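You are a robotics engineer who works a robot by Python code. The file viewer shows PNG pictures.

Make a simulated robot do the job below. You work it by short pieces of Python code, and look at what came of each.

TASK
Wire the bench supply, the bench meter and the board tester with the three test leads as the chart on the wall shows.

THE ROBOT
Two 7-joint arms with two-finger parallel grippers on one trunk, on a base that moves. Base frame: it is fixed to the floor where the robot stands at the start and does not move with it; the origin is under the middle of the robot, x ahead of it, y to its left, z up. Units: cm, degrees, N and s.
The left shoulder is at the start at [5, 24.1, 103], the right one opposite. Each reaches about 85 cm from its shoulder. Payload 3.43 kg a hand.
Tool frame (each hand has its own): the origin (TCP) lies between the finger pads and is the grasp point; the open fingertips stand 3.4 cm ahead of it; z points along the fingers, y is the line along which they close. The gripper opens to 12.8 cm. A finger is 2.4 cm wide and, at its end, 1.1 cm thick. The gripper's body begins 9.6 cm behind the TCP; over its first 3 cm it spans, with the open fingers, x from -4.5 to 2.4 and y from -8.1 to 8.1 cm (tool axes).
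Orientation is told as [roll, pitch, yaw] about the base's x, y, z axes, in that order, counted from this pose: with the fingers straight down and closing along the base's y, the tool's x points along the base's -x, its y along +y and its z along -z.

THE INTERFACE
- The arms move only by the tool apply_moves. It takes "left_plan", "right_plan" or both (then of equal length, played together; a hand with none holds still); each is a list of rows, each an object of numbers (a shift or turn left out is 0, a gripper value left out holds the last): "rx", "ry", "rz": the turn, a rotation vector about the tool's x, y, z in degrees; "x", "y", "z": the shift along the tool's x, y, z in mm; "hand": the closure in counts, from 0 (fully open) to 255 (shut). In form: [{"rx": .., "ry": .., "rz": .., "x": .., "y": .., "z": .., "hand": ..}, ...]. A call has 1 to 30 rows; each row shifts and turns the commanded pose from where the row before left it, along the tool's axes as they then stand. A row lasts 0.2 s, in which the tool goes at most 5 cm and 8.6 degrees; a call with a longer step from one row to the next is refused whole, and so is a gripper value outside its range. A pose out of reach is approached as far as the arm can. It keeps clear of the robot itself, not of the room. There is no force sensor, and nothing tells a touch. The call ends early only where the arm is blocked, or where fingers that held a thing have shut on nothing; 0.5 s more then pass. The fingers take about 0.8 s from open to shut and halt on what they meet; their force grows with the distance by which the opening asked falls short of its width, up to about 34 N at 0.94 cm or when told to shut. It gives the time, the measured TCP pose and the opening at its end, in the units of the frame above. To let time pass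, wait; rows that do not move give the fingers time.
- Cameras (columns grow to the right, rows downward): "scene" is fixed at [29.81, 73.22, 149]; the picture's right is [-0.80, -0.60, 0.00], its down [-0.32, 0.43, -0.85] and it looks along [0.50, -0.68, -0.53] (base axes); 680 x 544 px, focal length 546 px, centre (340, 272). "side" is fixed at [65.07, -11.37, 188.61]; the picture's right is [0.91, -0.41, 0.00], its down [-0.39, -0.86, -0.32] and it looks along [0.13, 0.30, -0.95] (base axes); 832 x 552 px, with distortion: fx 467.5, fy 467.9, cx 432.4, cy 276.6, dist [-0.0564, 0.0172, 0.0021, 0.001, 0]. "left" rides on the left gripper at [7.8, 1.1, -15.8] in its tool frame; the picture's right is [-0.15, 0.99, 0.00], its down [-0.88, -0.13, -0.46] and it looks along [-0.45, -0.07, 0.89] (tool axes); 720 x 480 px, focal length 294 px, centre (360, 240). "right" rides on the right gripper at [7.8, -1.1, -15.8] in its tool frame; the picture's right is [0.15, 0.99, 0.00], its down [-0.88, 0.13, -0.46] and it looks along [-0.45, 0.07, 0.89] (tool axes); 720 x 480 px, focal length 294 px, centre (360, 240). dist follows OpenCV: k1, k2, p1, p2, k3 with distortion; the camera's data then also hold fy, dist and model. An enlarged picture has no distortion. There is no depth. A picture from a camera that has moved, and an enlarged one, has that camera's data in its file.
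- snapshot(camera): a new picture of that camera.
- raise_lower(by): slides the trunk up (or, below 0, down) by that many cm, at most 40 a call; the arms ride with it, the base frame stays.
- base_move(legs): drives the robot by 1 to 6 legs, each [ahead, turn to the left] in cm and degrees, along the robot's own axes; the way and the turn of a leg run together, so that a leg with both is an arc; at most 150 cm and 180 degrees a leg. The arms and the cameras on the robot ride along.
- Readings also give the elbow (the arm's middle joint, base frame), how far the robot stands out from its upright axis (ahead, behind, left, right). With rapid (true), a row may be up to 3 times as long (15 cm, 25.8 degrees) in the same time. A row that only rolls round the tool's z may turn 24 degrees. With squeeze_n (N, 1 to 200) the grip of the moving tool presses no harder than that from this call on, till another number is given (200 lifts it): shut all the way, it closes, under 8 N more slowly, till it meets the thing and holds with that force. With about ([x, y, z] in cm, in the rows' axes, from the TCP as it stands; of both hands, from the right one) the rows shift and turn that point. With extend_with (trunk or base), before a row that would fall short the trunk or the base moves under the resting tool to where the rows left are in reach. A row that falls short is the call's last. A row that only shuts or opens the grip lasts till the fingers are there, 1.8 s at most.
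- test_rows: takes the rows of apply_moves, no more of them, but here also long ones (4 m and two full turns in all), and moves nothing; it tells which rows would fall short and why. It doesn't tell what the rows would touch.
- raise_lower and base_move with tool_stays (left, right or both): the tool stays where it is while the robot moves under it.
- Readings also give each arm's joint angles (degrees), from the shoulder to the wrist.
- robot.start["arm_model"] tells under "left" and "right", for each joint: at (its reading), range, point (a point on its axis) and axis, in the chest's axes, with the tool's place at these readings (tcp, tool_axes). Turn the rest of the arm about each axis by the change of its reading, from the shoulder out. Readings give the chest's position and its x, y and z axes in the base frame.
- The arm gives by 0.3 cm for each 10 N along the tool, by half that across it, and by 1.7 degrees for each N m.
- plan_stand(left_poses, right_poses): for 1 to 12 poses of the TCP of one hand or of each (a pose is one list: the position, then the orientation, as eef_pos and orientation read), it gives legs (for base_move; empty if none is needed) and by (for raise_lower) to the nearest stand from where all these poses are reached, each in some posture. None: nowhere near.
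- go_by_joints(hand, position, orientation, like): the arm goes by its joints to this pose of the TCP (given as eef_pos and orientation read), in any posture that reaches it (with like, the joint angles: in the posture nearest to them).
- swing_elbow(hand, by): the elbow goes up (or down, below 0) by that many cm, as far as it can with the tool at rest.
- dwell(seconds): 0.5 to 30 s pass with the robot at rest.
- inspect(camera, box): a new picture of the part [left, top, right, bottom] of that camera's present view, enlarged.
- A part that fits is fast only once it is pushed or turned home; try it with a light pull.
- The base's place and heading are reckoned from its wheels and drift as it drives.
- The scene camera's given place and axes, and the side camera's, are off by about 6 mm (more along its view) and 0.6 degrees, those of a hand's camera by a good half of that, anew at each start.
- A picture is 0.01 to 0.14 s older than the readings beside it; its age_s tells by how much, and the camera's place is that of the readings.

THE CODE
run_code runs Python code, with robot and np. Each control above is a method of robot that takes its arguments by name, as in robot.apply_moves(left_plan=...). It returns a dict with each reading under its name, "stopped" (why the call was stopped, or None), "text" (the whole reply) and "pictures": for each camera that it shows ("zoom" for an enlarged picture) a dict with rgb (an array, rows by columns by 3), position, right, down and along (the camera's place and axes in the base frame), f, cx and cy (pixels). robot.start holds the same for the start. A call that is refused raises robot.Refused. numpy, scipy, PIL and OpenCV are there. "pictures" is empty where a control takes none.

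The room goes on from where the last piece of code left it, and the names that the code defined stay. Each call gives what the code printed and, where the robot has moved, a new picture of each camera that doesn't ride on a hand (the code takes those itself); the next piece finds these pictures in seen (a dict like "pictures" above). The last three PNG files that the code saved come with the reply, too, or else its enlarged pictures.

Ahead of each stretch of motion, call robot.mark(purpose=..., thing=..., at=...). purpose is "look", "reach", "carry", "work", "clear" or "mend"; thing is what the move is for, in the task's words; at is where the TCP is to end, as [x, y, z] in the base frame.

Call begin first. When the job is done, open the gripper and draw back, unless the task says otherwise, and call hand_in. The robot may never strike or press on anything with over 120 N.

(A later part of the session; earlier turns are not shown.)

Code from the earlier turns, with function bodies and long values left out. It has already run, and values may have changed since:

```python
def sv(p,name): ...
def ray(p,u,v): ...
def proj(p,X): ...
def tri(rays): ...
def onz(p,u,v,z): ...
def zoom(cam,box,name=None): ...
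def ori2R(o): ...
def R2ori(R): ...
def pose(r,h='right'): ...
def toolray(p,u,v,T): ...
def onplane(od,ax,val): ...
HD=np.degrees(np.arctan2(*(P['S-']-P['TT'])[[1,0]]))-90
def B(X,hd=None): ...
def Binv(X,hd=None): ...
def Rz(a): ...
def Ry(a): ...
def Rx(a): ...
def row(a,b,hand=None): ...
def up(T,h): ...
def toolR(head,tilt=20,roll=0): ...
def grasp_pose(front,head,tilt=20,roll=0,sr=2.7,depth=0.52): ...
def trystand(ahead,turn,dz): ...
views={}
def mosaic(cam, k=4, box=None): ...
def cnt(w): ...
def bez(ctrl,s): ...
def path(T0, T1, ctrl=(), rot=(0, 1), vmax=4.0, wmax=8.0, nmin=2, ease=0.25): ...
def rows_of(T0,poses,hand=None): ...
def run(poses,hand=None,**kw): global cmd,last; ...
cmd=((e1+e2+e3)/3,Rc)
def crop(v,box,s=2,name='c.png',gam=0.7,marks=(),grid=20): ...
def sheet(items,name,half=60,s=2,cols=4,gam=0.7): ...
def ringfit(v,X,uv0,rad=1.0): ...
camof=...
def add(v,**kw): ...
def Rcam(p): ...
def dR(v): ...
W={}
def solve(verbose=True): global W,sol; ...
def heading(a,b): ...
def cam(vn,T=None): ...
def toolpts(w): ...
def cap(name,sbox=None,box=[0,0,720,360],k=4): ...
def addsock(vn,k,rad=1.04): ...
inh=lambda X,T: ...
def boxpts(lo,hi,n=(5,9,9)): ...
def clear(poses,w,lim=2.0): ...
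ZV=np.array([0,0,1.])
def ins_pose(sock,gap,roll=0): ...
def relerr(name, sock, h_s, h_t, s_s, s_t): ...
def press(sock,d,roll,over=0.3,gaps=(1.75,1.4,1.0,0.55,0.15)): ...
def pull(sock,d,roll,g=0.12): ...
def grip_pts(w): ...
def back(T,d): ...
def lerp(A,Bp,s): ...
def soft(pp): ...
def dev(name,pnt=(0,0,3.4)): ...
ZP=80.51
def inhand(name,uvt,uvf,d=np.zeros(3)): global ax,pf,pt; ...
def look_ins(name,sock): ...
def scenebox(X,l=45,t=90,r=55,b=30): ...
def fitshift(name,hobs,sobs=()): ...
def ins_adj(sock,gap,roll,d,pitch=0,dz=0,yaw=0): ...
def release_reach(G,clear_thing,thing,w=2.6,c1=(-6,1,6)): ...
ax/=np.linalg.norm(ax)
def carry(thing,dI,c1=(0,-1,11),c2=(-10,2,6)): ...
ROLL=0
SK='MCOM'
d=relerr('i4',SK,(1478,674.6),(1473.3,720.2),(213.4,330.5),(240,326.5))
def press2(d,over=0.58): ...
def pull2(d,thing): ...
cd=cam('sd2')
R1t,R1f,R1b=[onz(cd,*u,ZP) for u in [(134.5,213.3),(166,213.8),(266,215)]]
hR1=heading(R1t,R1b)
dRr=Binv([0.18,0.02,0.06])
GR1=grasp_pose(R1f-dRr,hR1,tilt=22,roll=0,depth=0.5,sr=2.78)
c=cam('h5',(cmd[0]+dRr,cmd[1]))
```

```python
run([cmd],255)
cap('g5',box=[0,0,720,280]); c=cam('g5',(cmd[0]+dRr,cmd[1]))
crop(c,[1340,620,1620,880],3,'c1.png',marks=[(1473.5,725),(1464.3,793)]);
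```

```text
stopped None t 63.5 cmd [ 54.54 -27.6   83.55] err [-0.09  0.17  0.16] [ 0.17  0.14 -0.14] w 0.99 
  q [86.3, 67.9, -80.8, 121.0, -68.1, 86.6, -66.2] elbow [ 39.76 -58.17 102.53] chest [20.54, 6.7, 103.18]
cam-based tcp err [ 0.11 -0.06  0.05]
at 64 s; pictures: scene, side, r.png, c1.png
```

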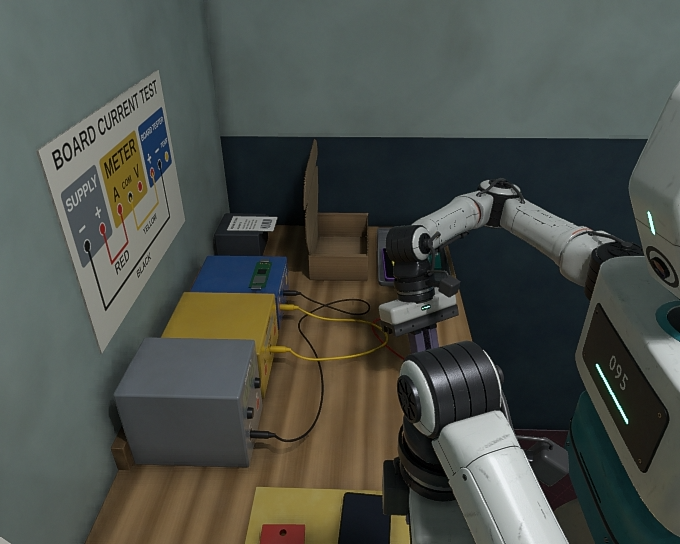

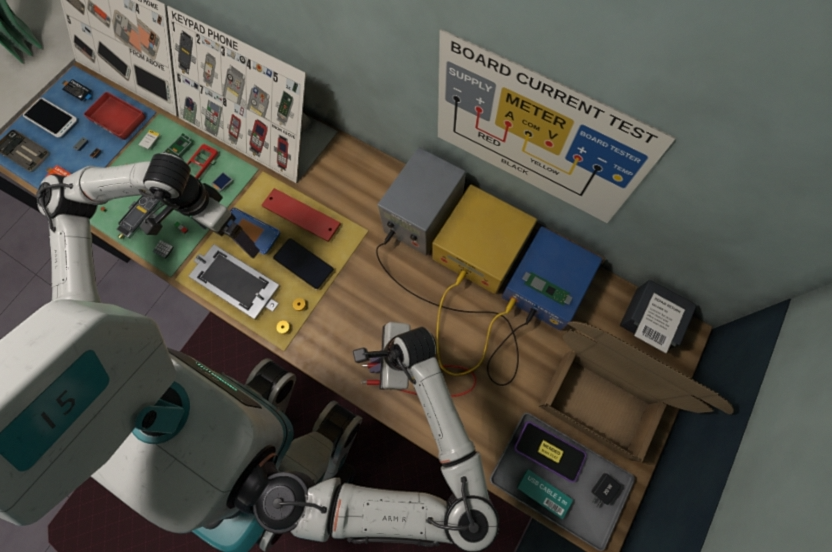

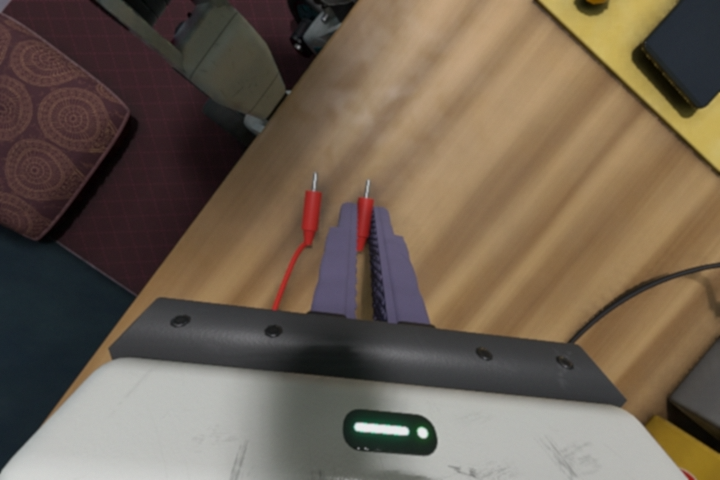

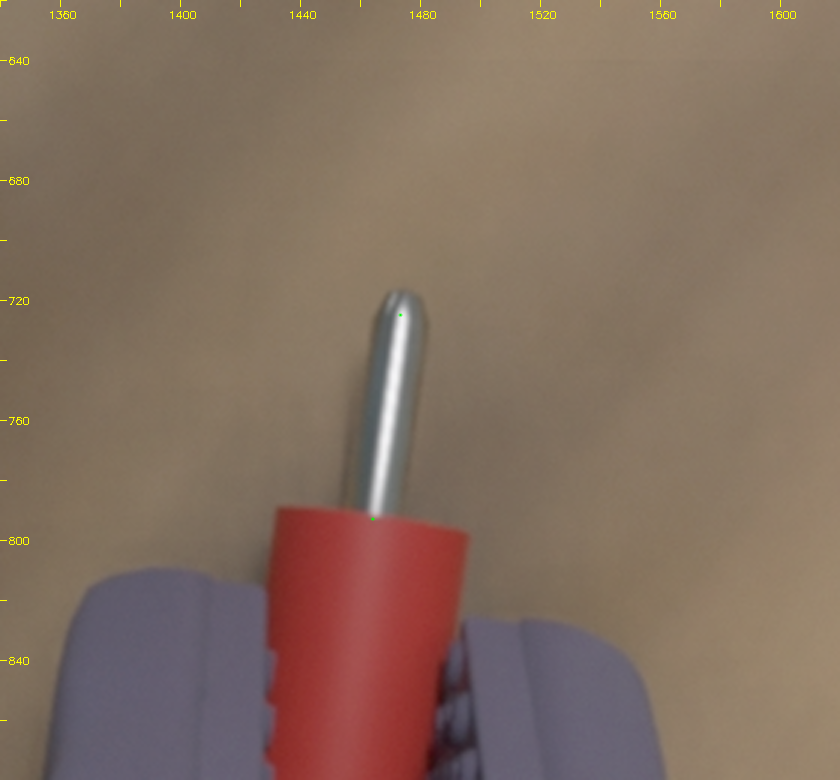

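```python
inhand('g5',(1473.5,725),(1464.3,793.3),dRr)
ROLL=0; SK='MA'
carry('red test lead to the meter A socket',Binv([0,0.08,0.2]),c1=(0,3,9),c2=(-10,3,5))
c,cs=look_ins('i5',SK)
print(ringfit(c,W[SK],proj(c,W[SK]),1.06),ringfit(cs,W[SK],proj(cs,W[SK]),1.06))
```

```text
pf [1.46 0.01 3.93] pt [2.59 0.01 4.39] len 1.2248653808456644 tilt 21.99999999999999 yaw -0.0921603089080211
clear {('tip', 'table'): (0.94, 0)}
clear {('tip', 'meter'): (0.4, 0), ('fing', 'meter'): (1.92, 0)}
22 every row is in reach
stopped None t 68.3 cmd [ 78.38 -27.52  86.79] err [-0.03 -0.02  0.06] [ 0.3  -0.28  0.01] w 1.01 
  q [97.4, 44.2, -90.0, 95.7, -101.9, 80.8, 53.0] elbow [ 49.12 -49.92 106.07] chest [20.55, 6.7, 103.15]
cam-based tcp err [-0.19 -0.06 -0.04]
hand [array([1476.69,  673.44]), array([1473.5,  725. ]), array([1464.3,  793.3])] 
scene [array([214.59, 333.91]), array([245.07, 337.86]), array([286.39, 338.83]), array([413.18, 341.82])]
(array([1465.44,  674.56]), np.float64(0.9983083880829868), np.float64(24.246469770626447)) (array([214.83, 334.03]), np.float64(1.0046435695989147), np.float64(17.71484364618706))
at 68 s; pictures: scene, side, s.png, c1.png, c2.png
```

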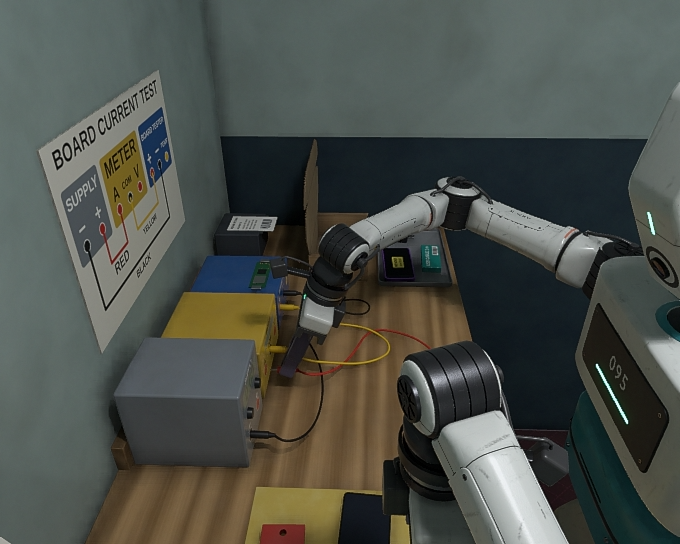

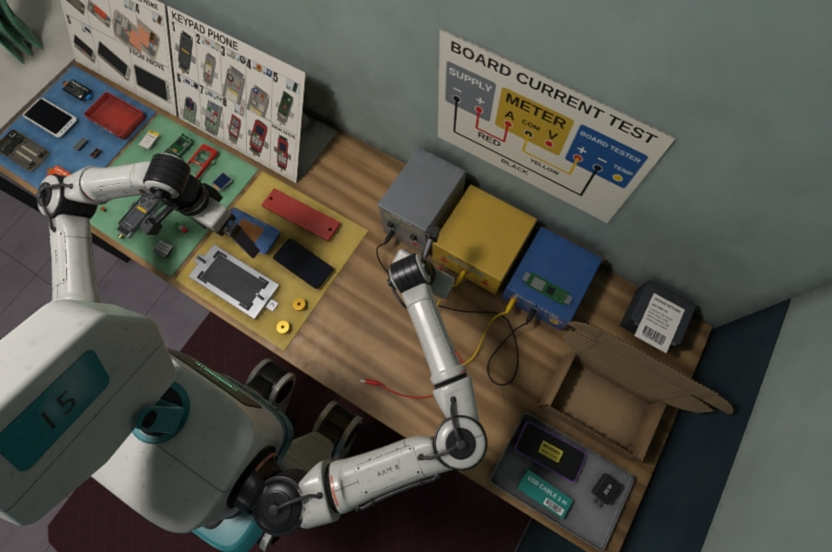

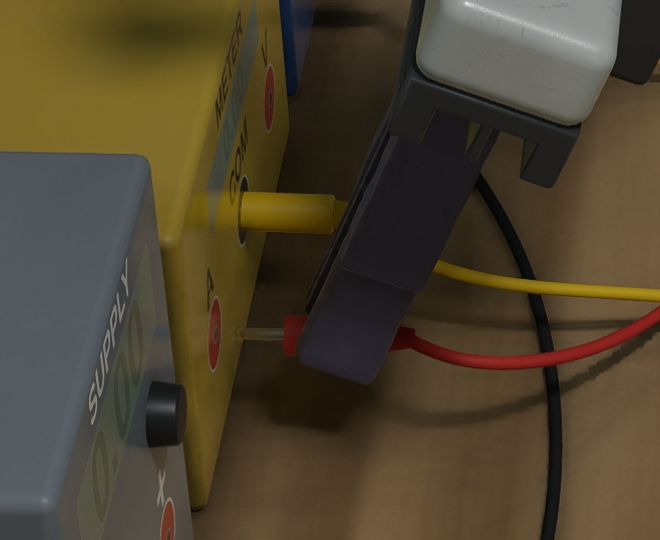

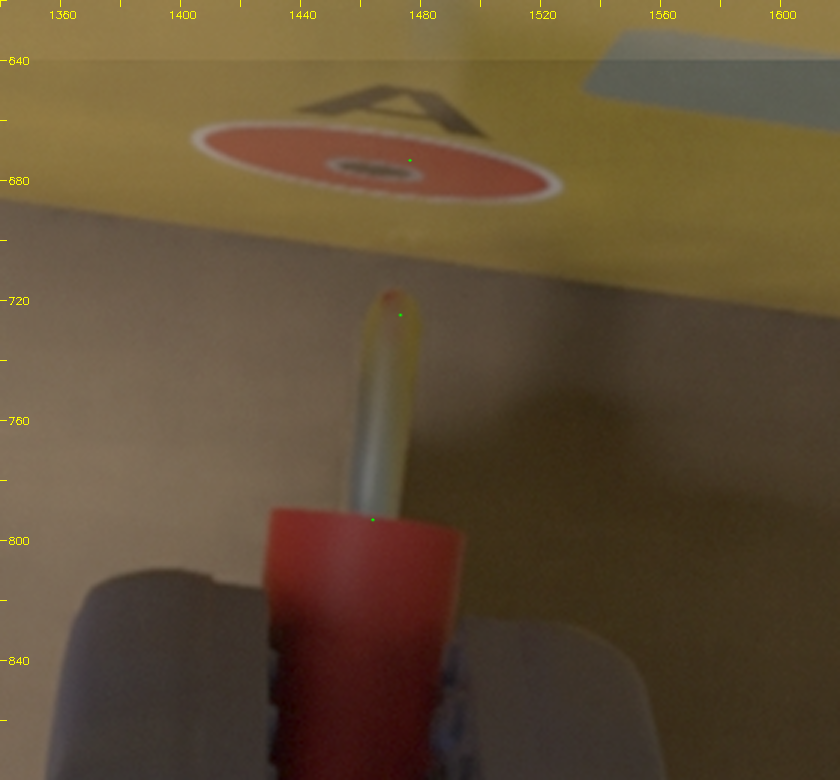

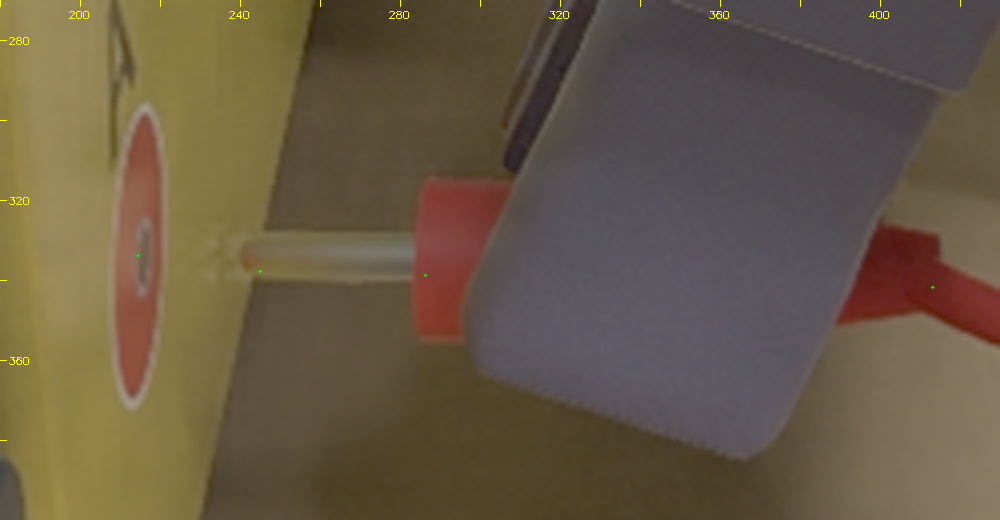

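```python
d=relerr('i5',SK,(1465.5,674.4),(1471,725),(214.8,334),(245.2,334))
ax[1]-=0.008; ax/=np.linalg.norm(ax)
robot.mark(purpose='work',thing='press the red plug into the meter A socket',at=(ins_pose(SK,0,ROLL)[0]-d).tolist())
press2(d)
c,cs=look_ins('p5',SK)
```

```text
hand offset [ 0.03 -0.15  0.02] res [ 0.   -0.01  0.01  0.  ]
stopped None t 69.9 cmd [ 80.98 -27.25  86.8 ] err [-0.54  0.07  0.36] [-0.38  0.71  0.07] w 1.0 
  q [97.1, 40.7, -89.8, 89.3, -101.7, 80.6, 50.7] elbow [ 50.66 -48.71 106.21] chest [20.4, 6.46, 103.06]
cam-based tcp err [-0.44 -0.07  0.09]
hand [array([1469.42,  824.58]), array([1473.5,  725. ]), array([1464.3,  793.3])] 
scene [array([214.59, 333.91]), array([154.25, 338.69]), array([195.55, 340.49]), array([322.4 , 345.29])]
at 70 s; pictures: scene, side, s.png, c1.png, c2.png
```

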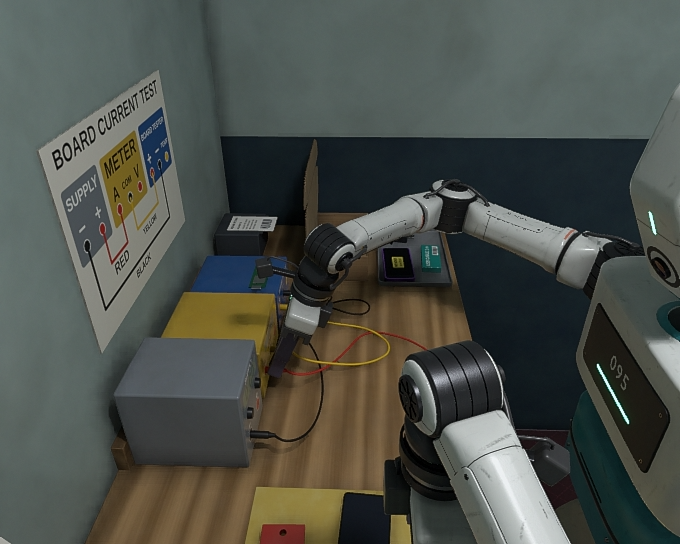

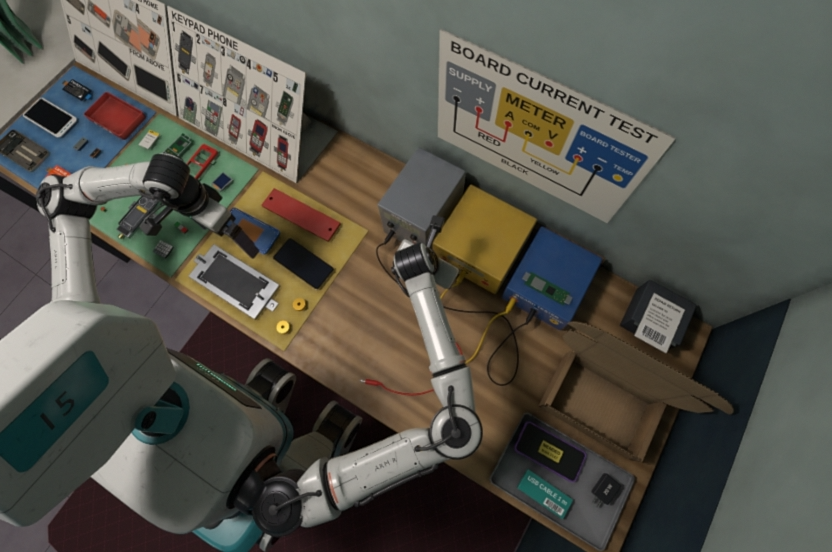

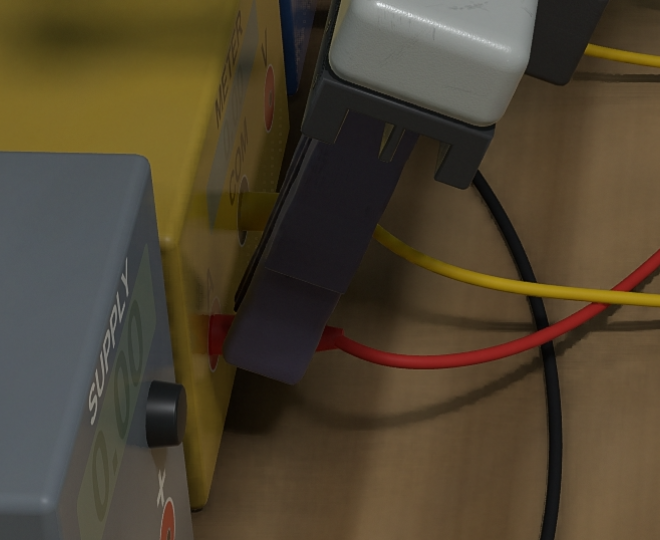

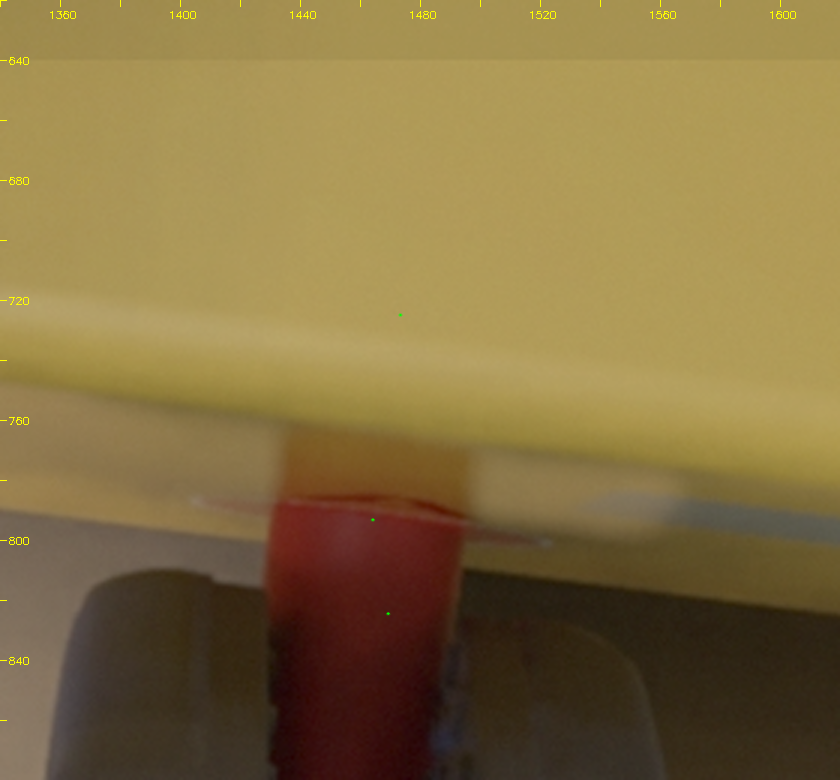

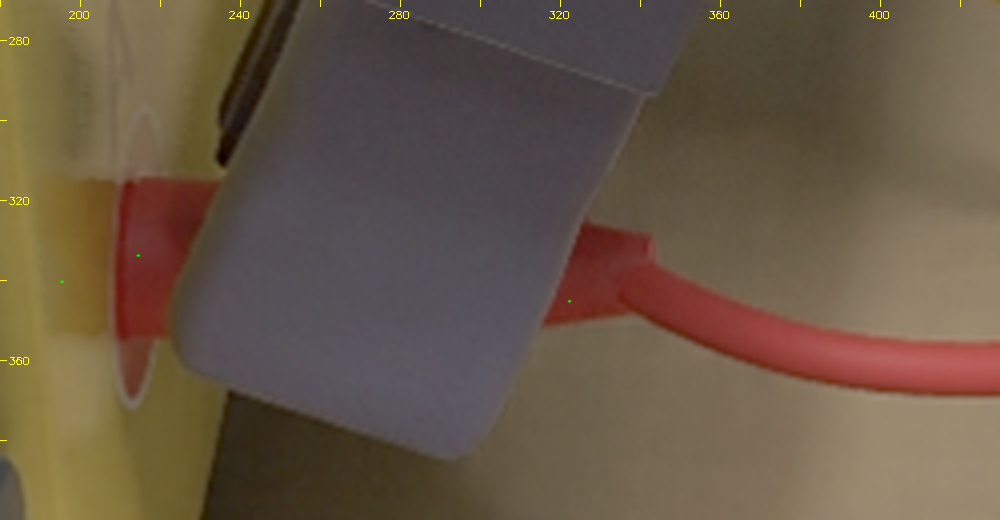

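```python
pull2(d,'light pull on the red plug')
c,cs=look_ins('q5',SK)
views['sd3']=mosaic('side',6,[340,330,480,425]); camof['sd3']='side'; cd=cam('sd3')
crop(cd,[80,220,380,440],3,'c1.png',marks=[proj(cd,W[k]) for k in ['R2t','R2f']]);
```

```text
stopped None t 70.4 cmd [ 80.29 -27.26  86.92] err [0.14 0.09 0.23] [ 0.03 -0.22 -0.1 ] w 1.0 
  q [97.1, 41.0, -89.8, 90.0, -102.1, 80.6, 51.1] elbow [ 50.73 -49.01 106.16] chest [20.49, 6.51, 102.99]
cam-based tcp err [-0.03  0.05  0.09]
hand [array([1474.  ,  784.25]), array([1473.5,  725. ]), array([1464.3,  793.3])] 
scene [array([214.59, 333.91]), array([178.63, 337.35]), array([219.96, 338.77]), array([346.91, 342.42])]
at 70 s; pictures: scene, side, s.png, c2.png, c1.png
```

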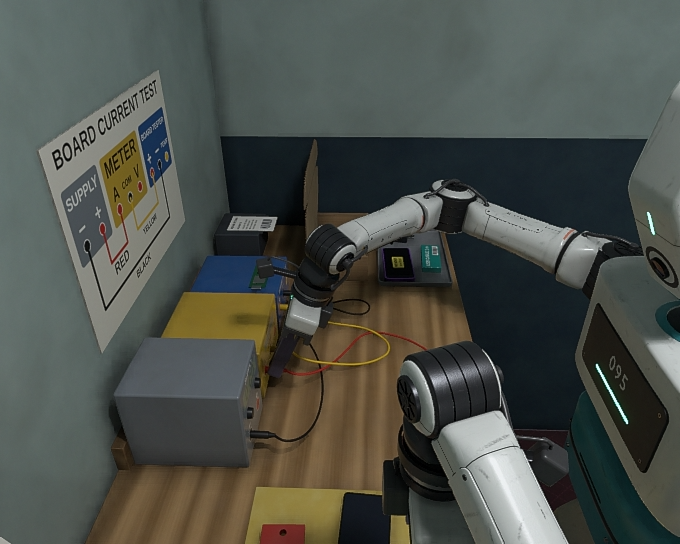

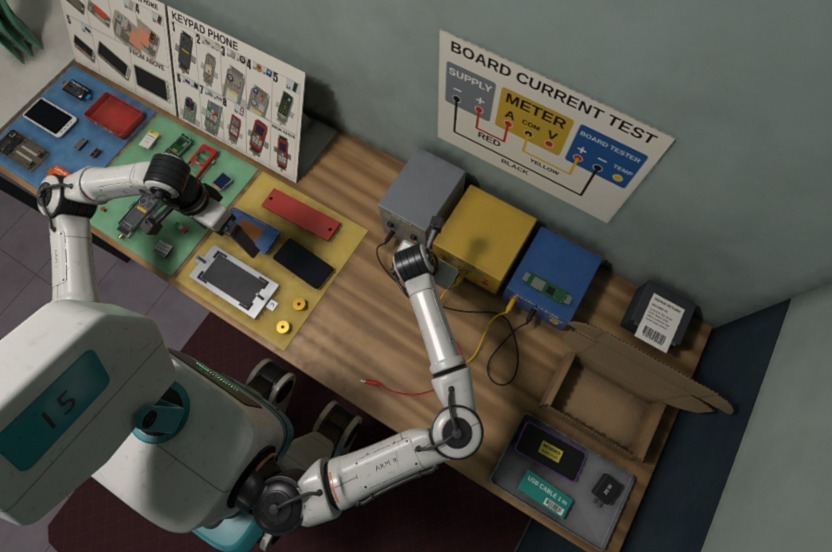

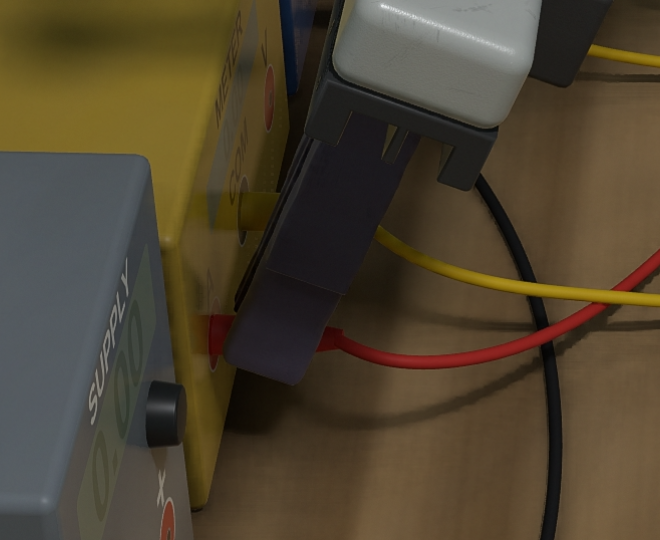

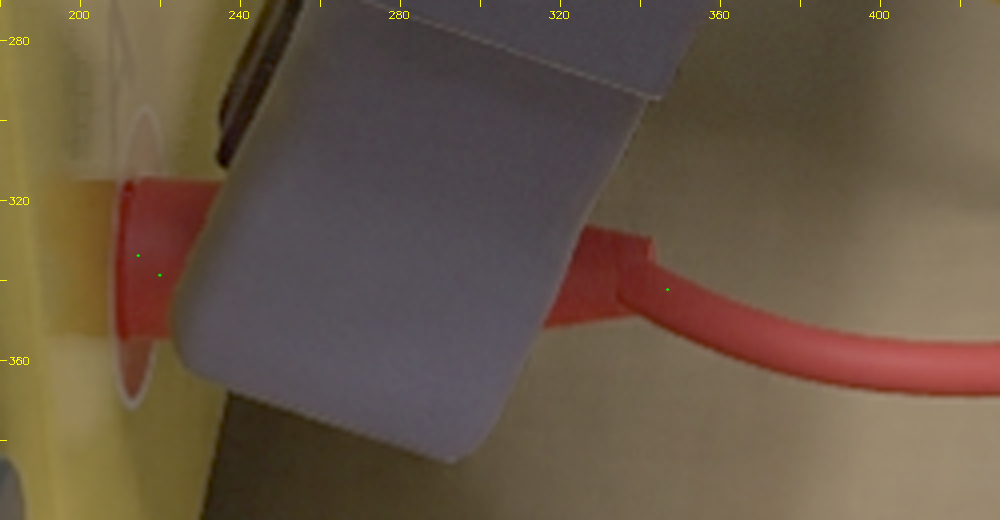

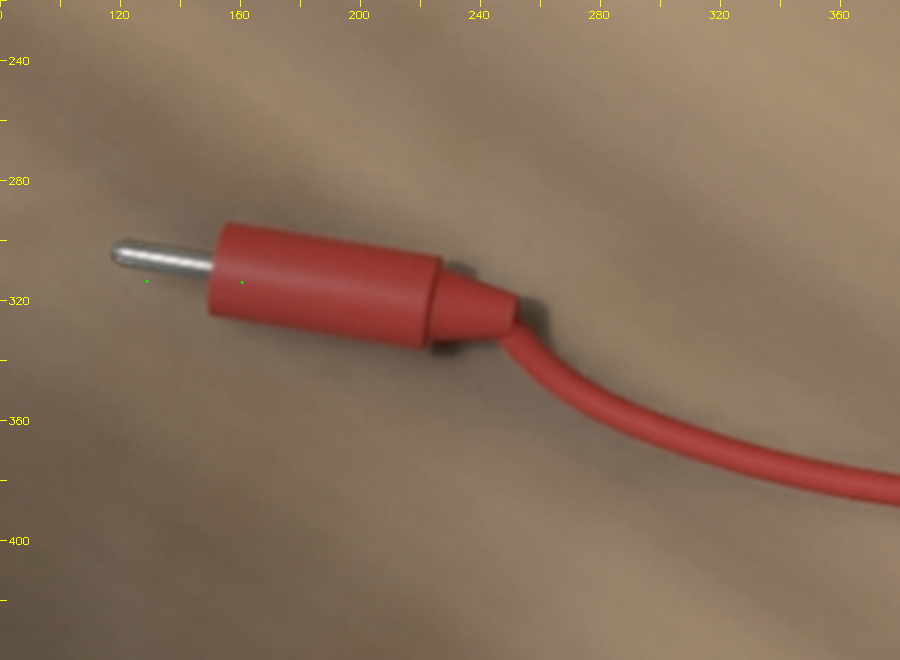

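```python
R2t,R2f,R2b=[onz(cd,*u,ZP) for u in [(120.7,304.3),(152.5,309.5),(251.3,325)]]; hR2=heading(R2t,R2b); print(B(R2f),hR2-HD)
dRr=Binv([0.15,0.08,0.06])
GR2=grasp_pose(R2f-dRr,hR2,tilt=24,roll=0,depth=0.5,sr=2.76)
release_reach(GR2,'red plug in the meter','red test lead, second plug',c1=(-6,0,6))
cap('h6'); c=cam('h6',(cmd[0]+dRr,cmd[1]))
crop(c,[1200,620,1700,960],2,'c1.png',marks=[proj(c,X) for X in [R2t,R2f]]);
```

```text
[ 49.99 -26.6   80.51] 112.38725929495155
clear {('tip', 'meter'): (1.02, 0)}
clear {('tip', 'table'): (0.03, 20)}
21 every row is in reach
stopped None t 72.1 cmd [ 78.96 -27.25  90.16] err [-0.15  0.05  0.17] [ 0.03 -0.22 -0.1 ] w 2.62 
  q [100.2, 42.0, -88.0, 92.9, -99.8, 84.7, 52.3] elbow [ 50.03 -48.95 107.39] chest [20.47, 6.51, 103.0]
stopped None t 76.6 cmd [ 51.   -29.5   83.54] err [-0.3   0.05  0.21] [ 0.19  0.12 -0.2 ] w 2.62 
  q [86.4, 79.3, -81.4, 129.3, -66.1, 82.7, -62.0] elbow [ 34.26 -60.41 103.05] chest [20.38, 6.55, 103.15]
cam-based tcp err [-0.16  0.05  0.2 ]
at 77 s; pictures: scene, side, r.png, c1.png
```

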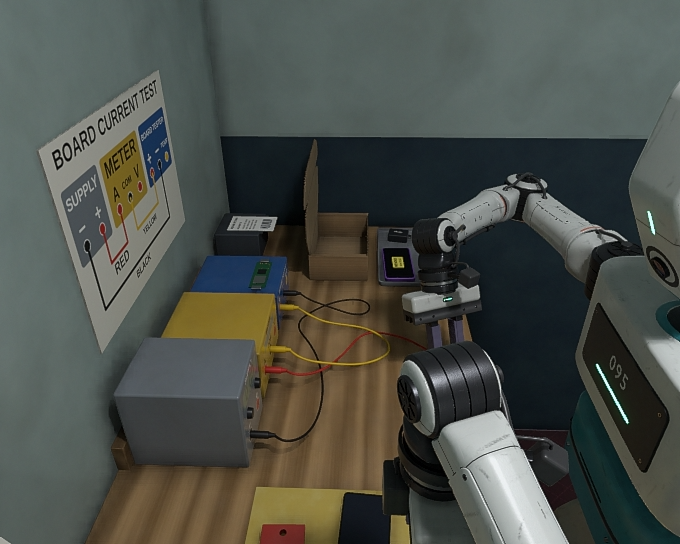

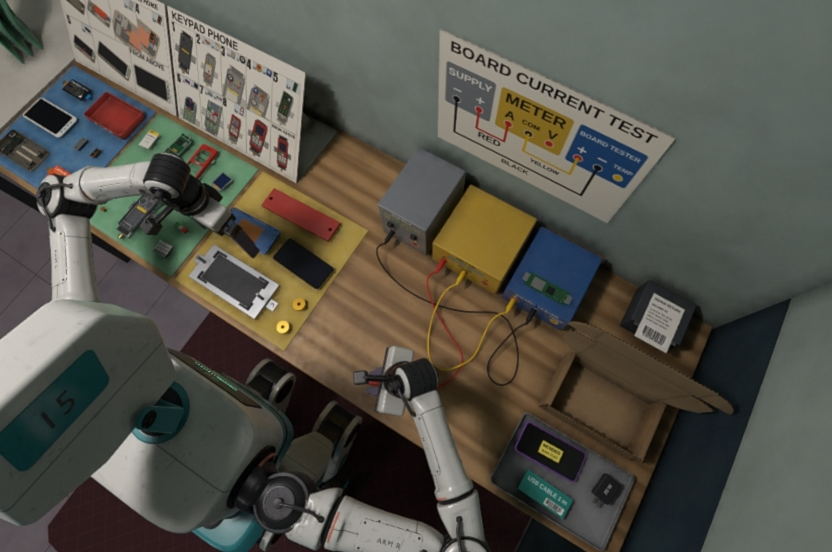

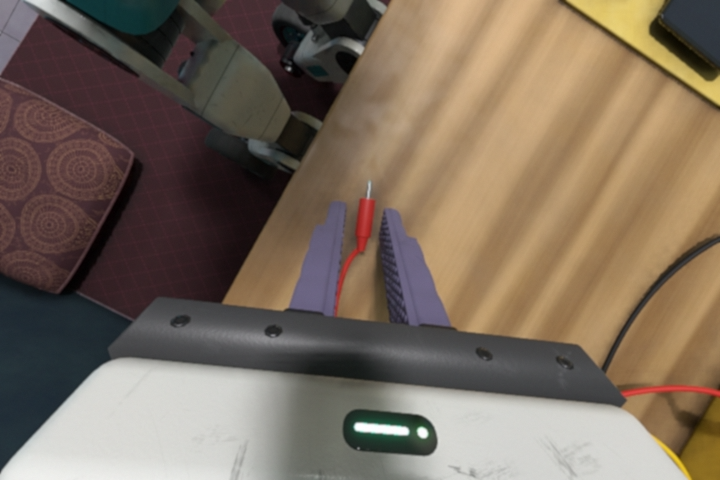

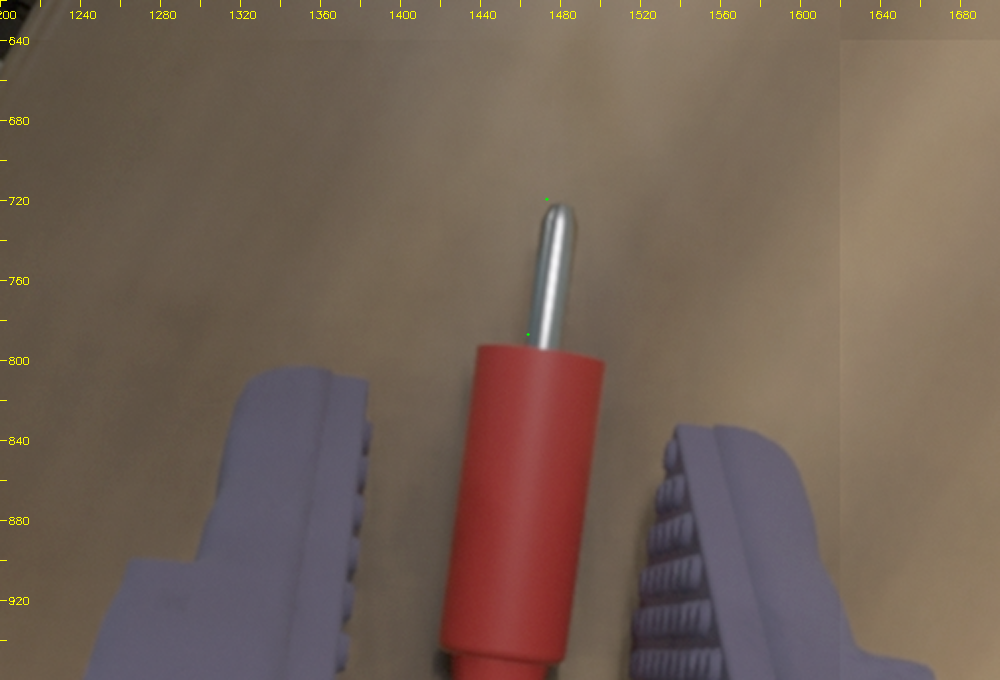

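```python
hv=Rz(hR2)@np.array([1.,0,0])
G=(cmd[0]+0.1*cmd[1][:,1]-0.1*hv-0.08*ZV,cmd[1])
run([G,G,G],[cnt(1.9),255,255])
cap('g6',box=[0,0,720,280]); c=cam('g6',(cmd[0]+dRr,cmd[1]))
crop(c,[1340,620,1620,880],3,'c1.png',marks=[(1473.5,725),(1464.3,793)]);
```

```text
stopped None t 77.5 cmd [ 51.13 -29.56  83.46] err [-0.29  0.08  0.23] [ 0.13  0.03 -0.2 ] w 1.03 
  q [86.3, 79.3, -81.4, 129.1, -66.2, 82.7, -62.3] elbow [ 34.26 -60.41 103.05] chest [20.37, 6.55, 103.15]
cam-based tcp err [-0.24 -0.11  0.04]
at 78 s; pictures: scene, side, r.png, c1.png
```

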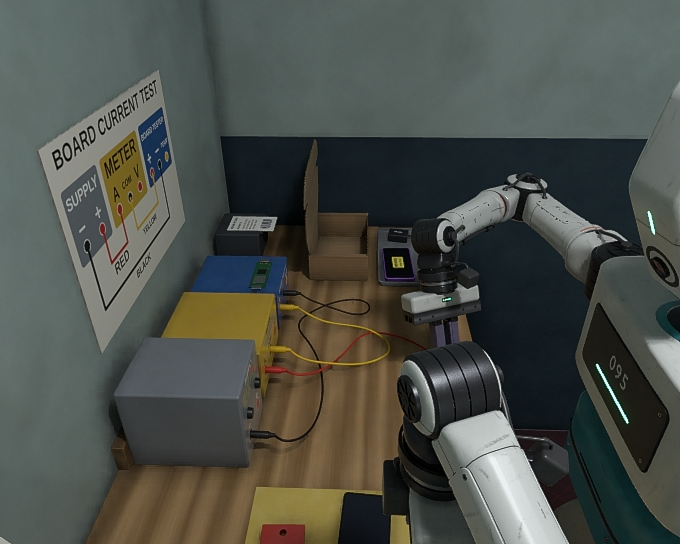

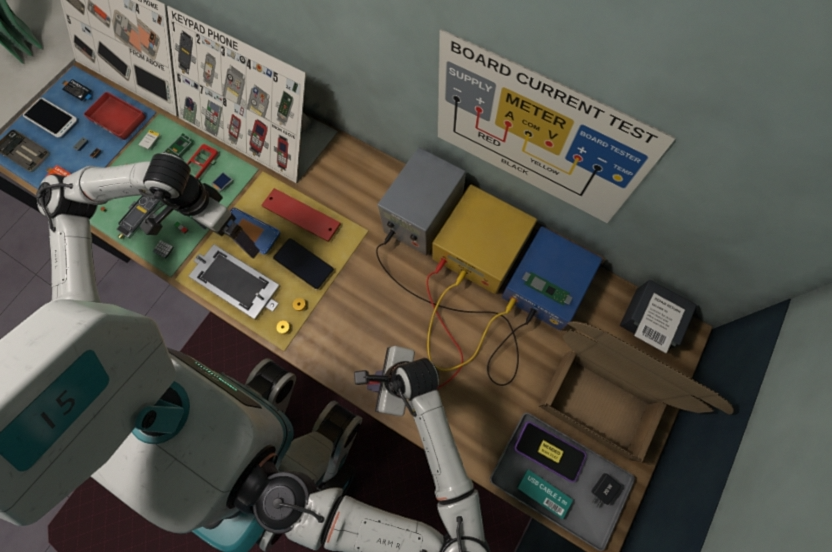

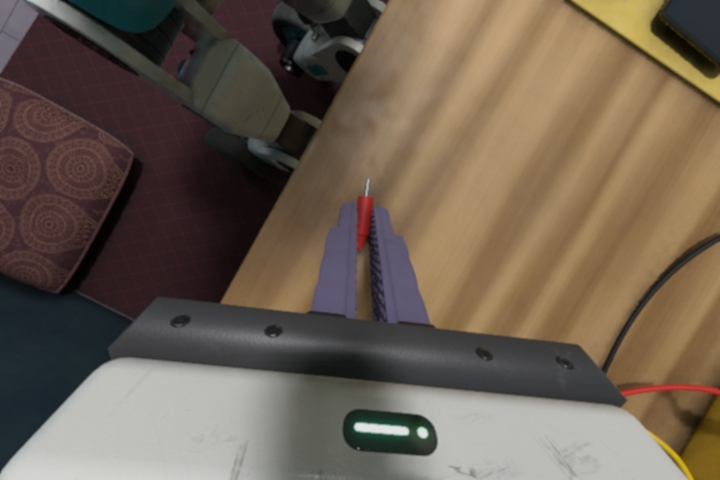

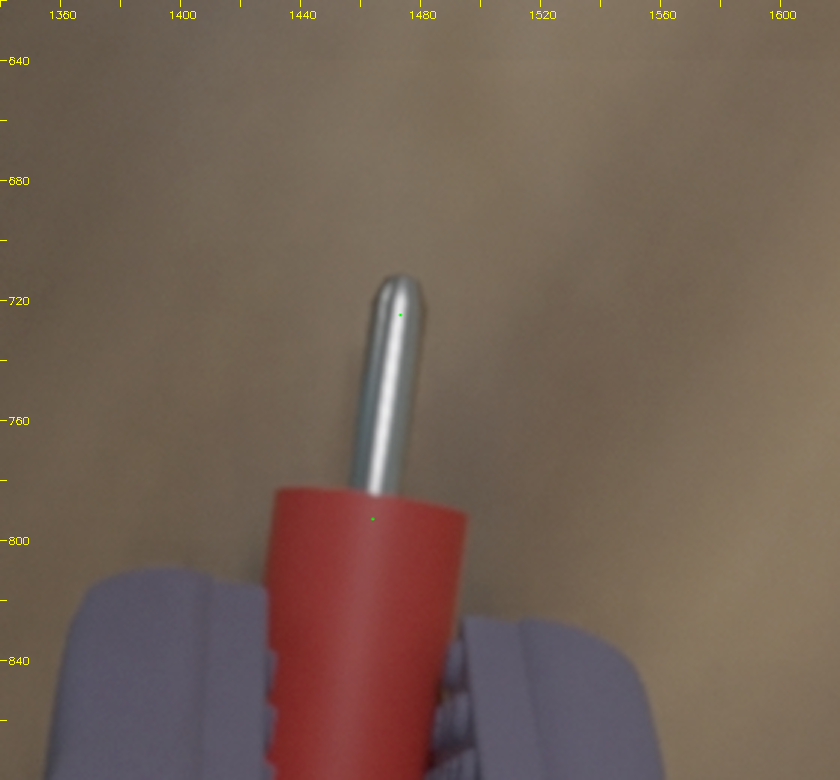

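```python
inhand('g6',(1473,720),(1463.8,787.3),Binv([0,0,0.13]))
ROLL=-9; SK='S+'
carry('red test lead to the supply plus socket',Binv([0,0.0,0.1]),c1=(0,7,9),c2=(-11,2,5))
c,cs=look_ins('i6',SK)
print(ringfit(c,W[SK],proj(c,W[SK]),1.04),ringfit(cs,W[SK],proj(cs,W[SK]),1.04))
```

```text
pf [ 1.53 -0.01  4.06] pt [ 2.64 -0.    4.55] len 1.2170449182442393 tilt 24.00000000000004 yaw 0.16458175906925207
clear {('tip', 'table'): (0.68, 0)}
clear {('tip', 'supply'): (0.52, 0), ('tip', 'knobR'): (0.85, 0), ('fing', 'knobR'): (1.2, 0)}
22 every row is in reach
stopped None t 82.2 cmd [ 78.12 -18.81  86.83] err [-0.27  0.01  0.21] [0.12 0.05 0.19] w 1.03 
  q [100.3, 26.8, -94.4, 92.2, -106.2, 87.6, 63.9] elbow [ 54.22 -41.86 108.13] chest [20.43, 6.53, 103.05]
cam-based tcp err [-0.15  0.1   0.15]
hand [array([1481.09,  670.04]), array([1473.,  720.]), array([1463.8,  787.3])] 
scene [array([215.33, 334.34]), array([247.74, 337.81]), array([292.01, 338.97]), array([428.73, 342.54])]
(array([1474.82,  663.03]), np.float64(0.9984583171128119), np.float64(18.789112435389587)) (array([215.49, 334.32]), np.float64(1.007154884625042), np.float64(14.56651673688086))
at 82 s; pictures: scene, side, s.png, c1.png, c2.png
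```

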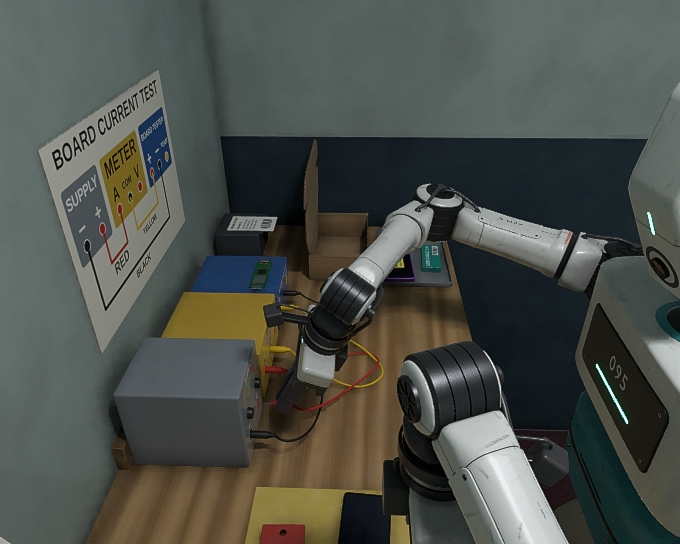

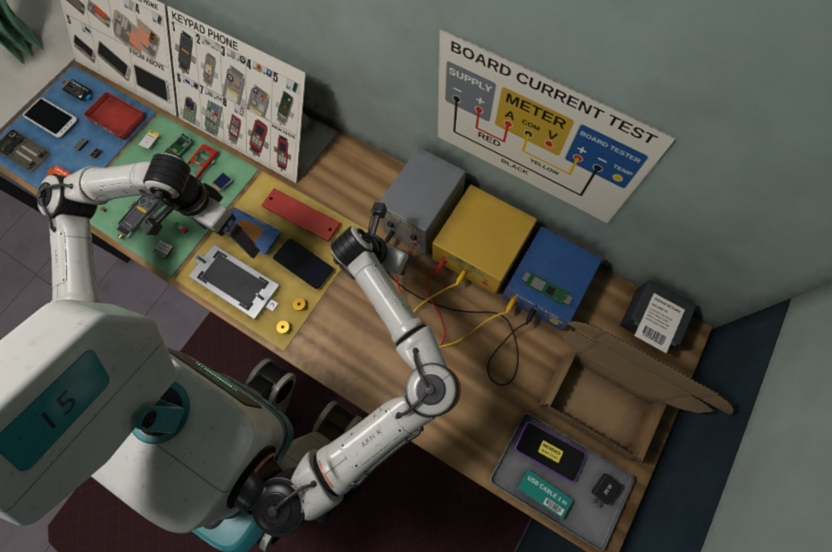

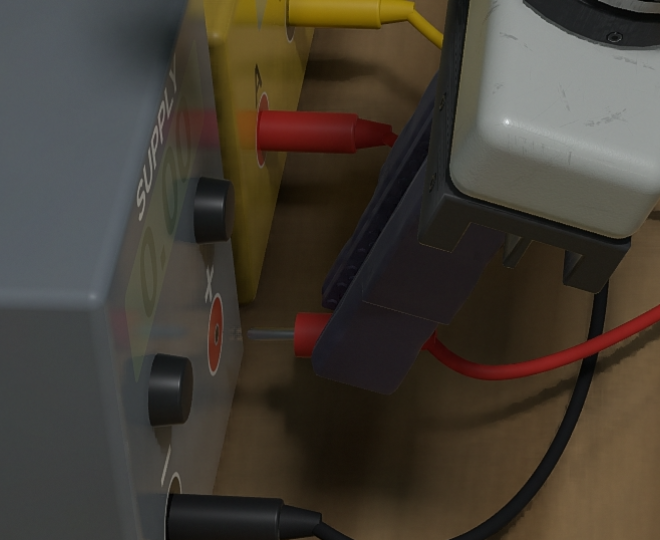

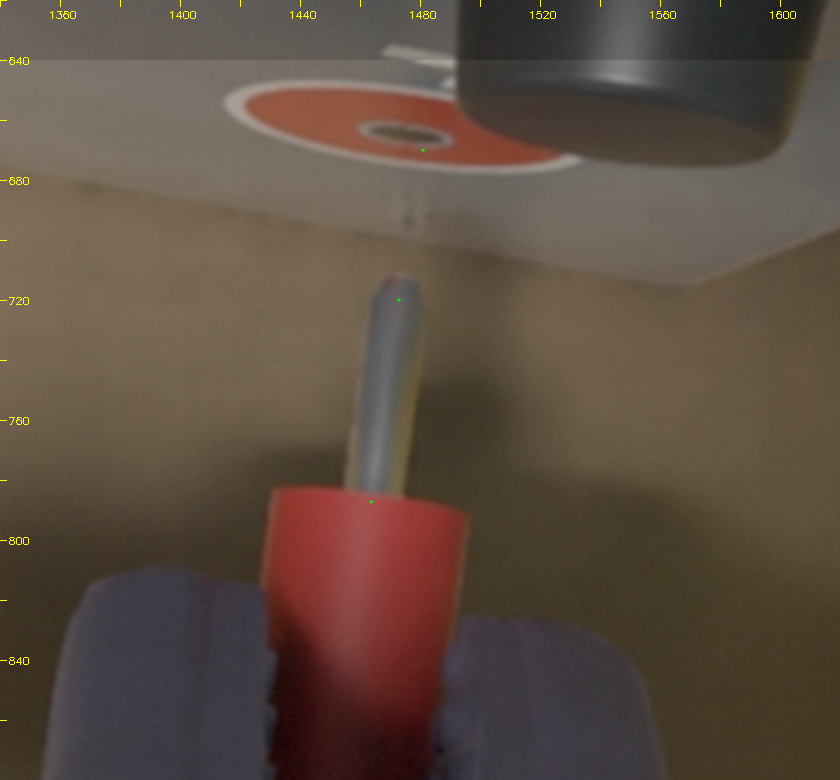

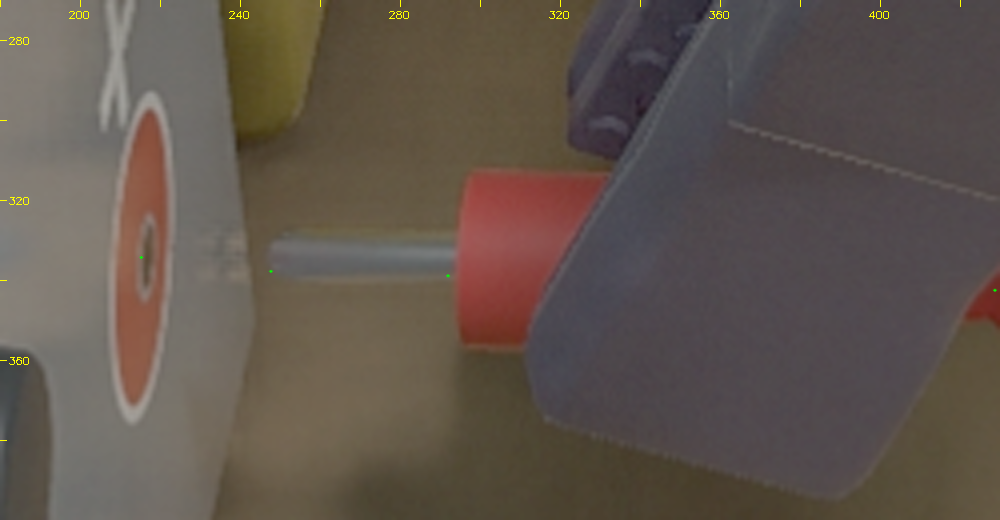

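```python
d=relerr('i6',SK,(1475.1,662.8),(1472.3,719.7),(215.5,334.3),(252.5,333.7))
robot.mark(purpose='work',thing='press the red plug into the supply plus socket',at=(ins_pose(SK,0,ROLL)[0]-d).tolist())
press2(d,0.55)
c,cs=look_ins('p6',SK)
```

```text
hand offset [-0.11 -0.1   0.06] res [-0.  0. -0. -0.]
stopped None t 83.9 cmd [ 80.84 -18.68  86.71] err [-0.74 -0.04  0.25] [-0.52  0.94 -0.01] w 1.03 
  q [99.6, 24.2, -94.3, 85.3, -106.2, 86.4, 60.1] elbow [ 54.87 -40.78 107.76] chest [20.3, 6.38, 103.16]
cam-based tcp err [-0.37  0.12  0.22]
hand [array([1466.75,  824.21]), array([1473.,  720.]), array([1463.8,  787.3])] 
scene [array([215.33, 334.34]), array([146.89, 339.27]), array([191.11, 341.05]), array([327.62, 346.52])]
at 84 s; pictures: scene, side, s.png, c1.png, c2.png
```

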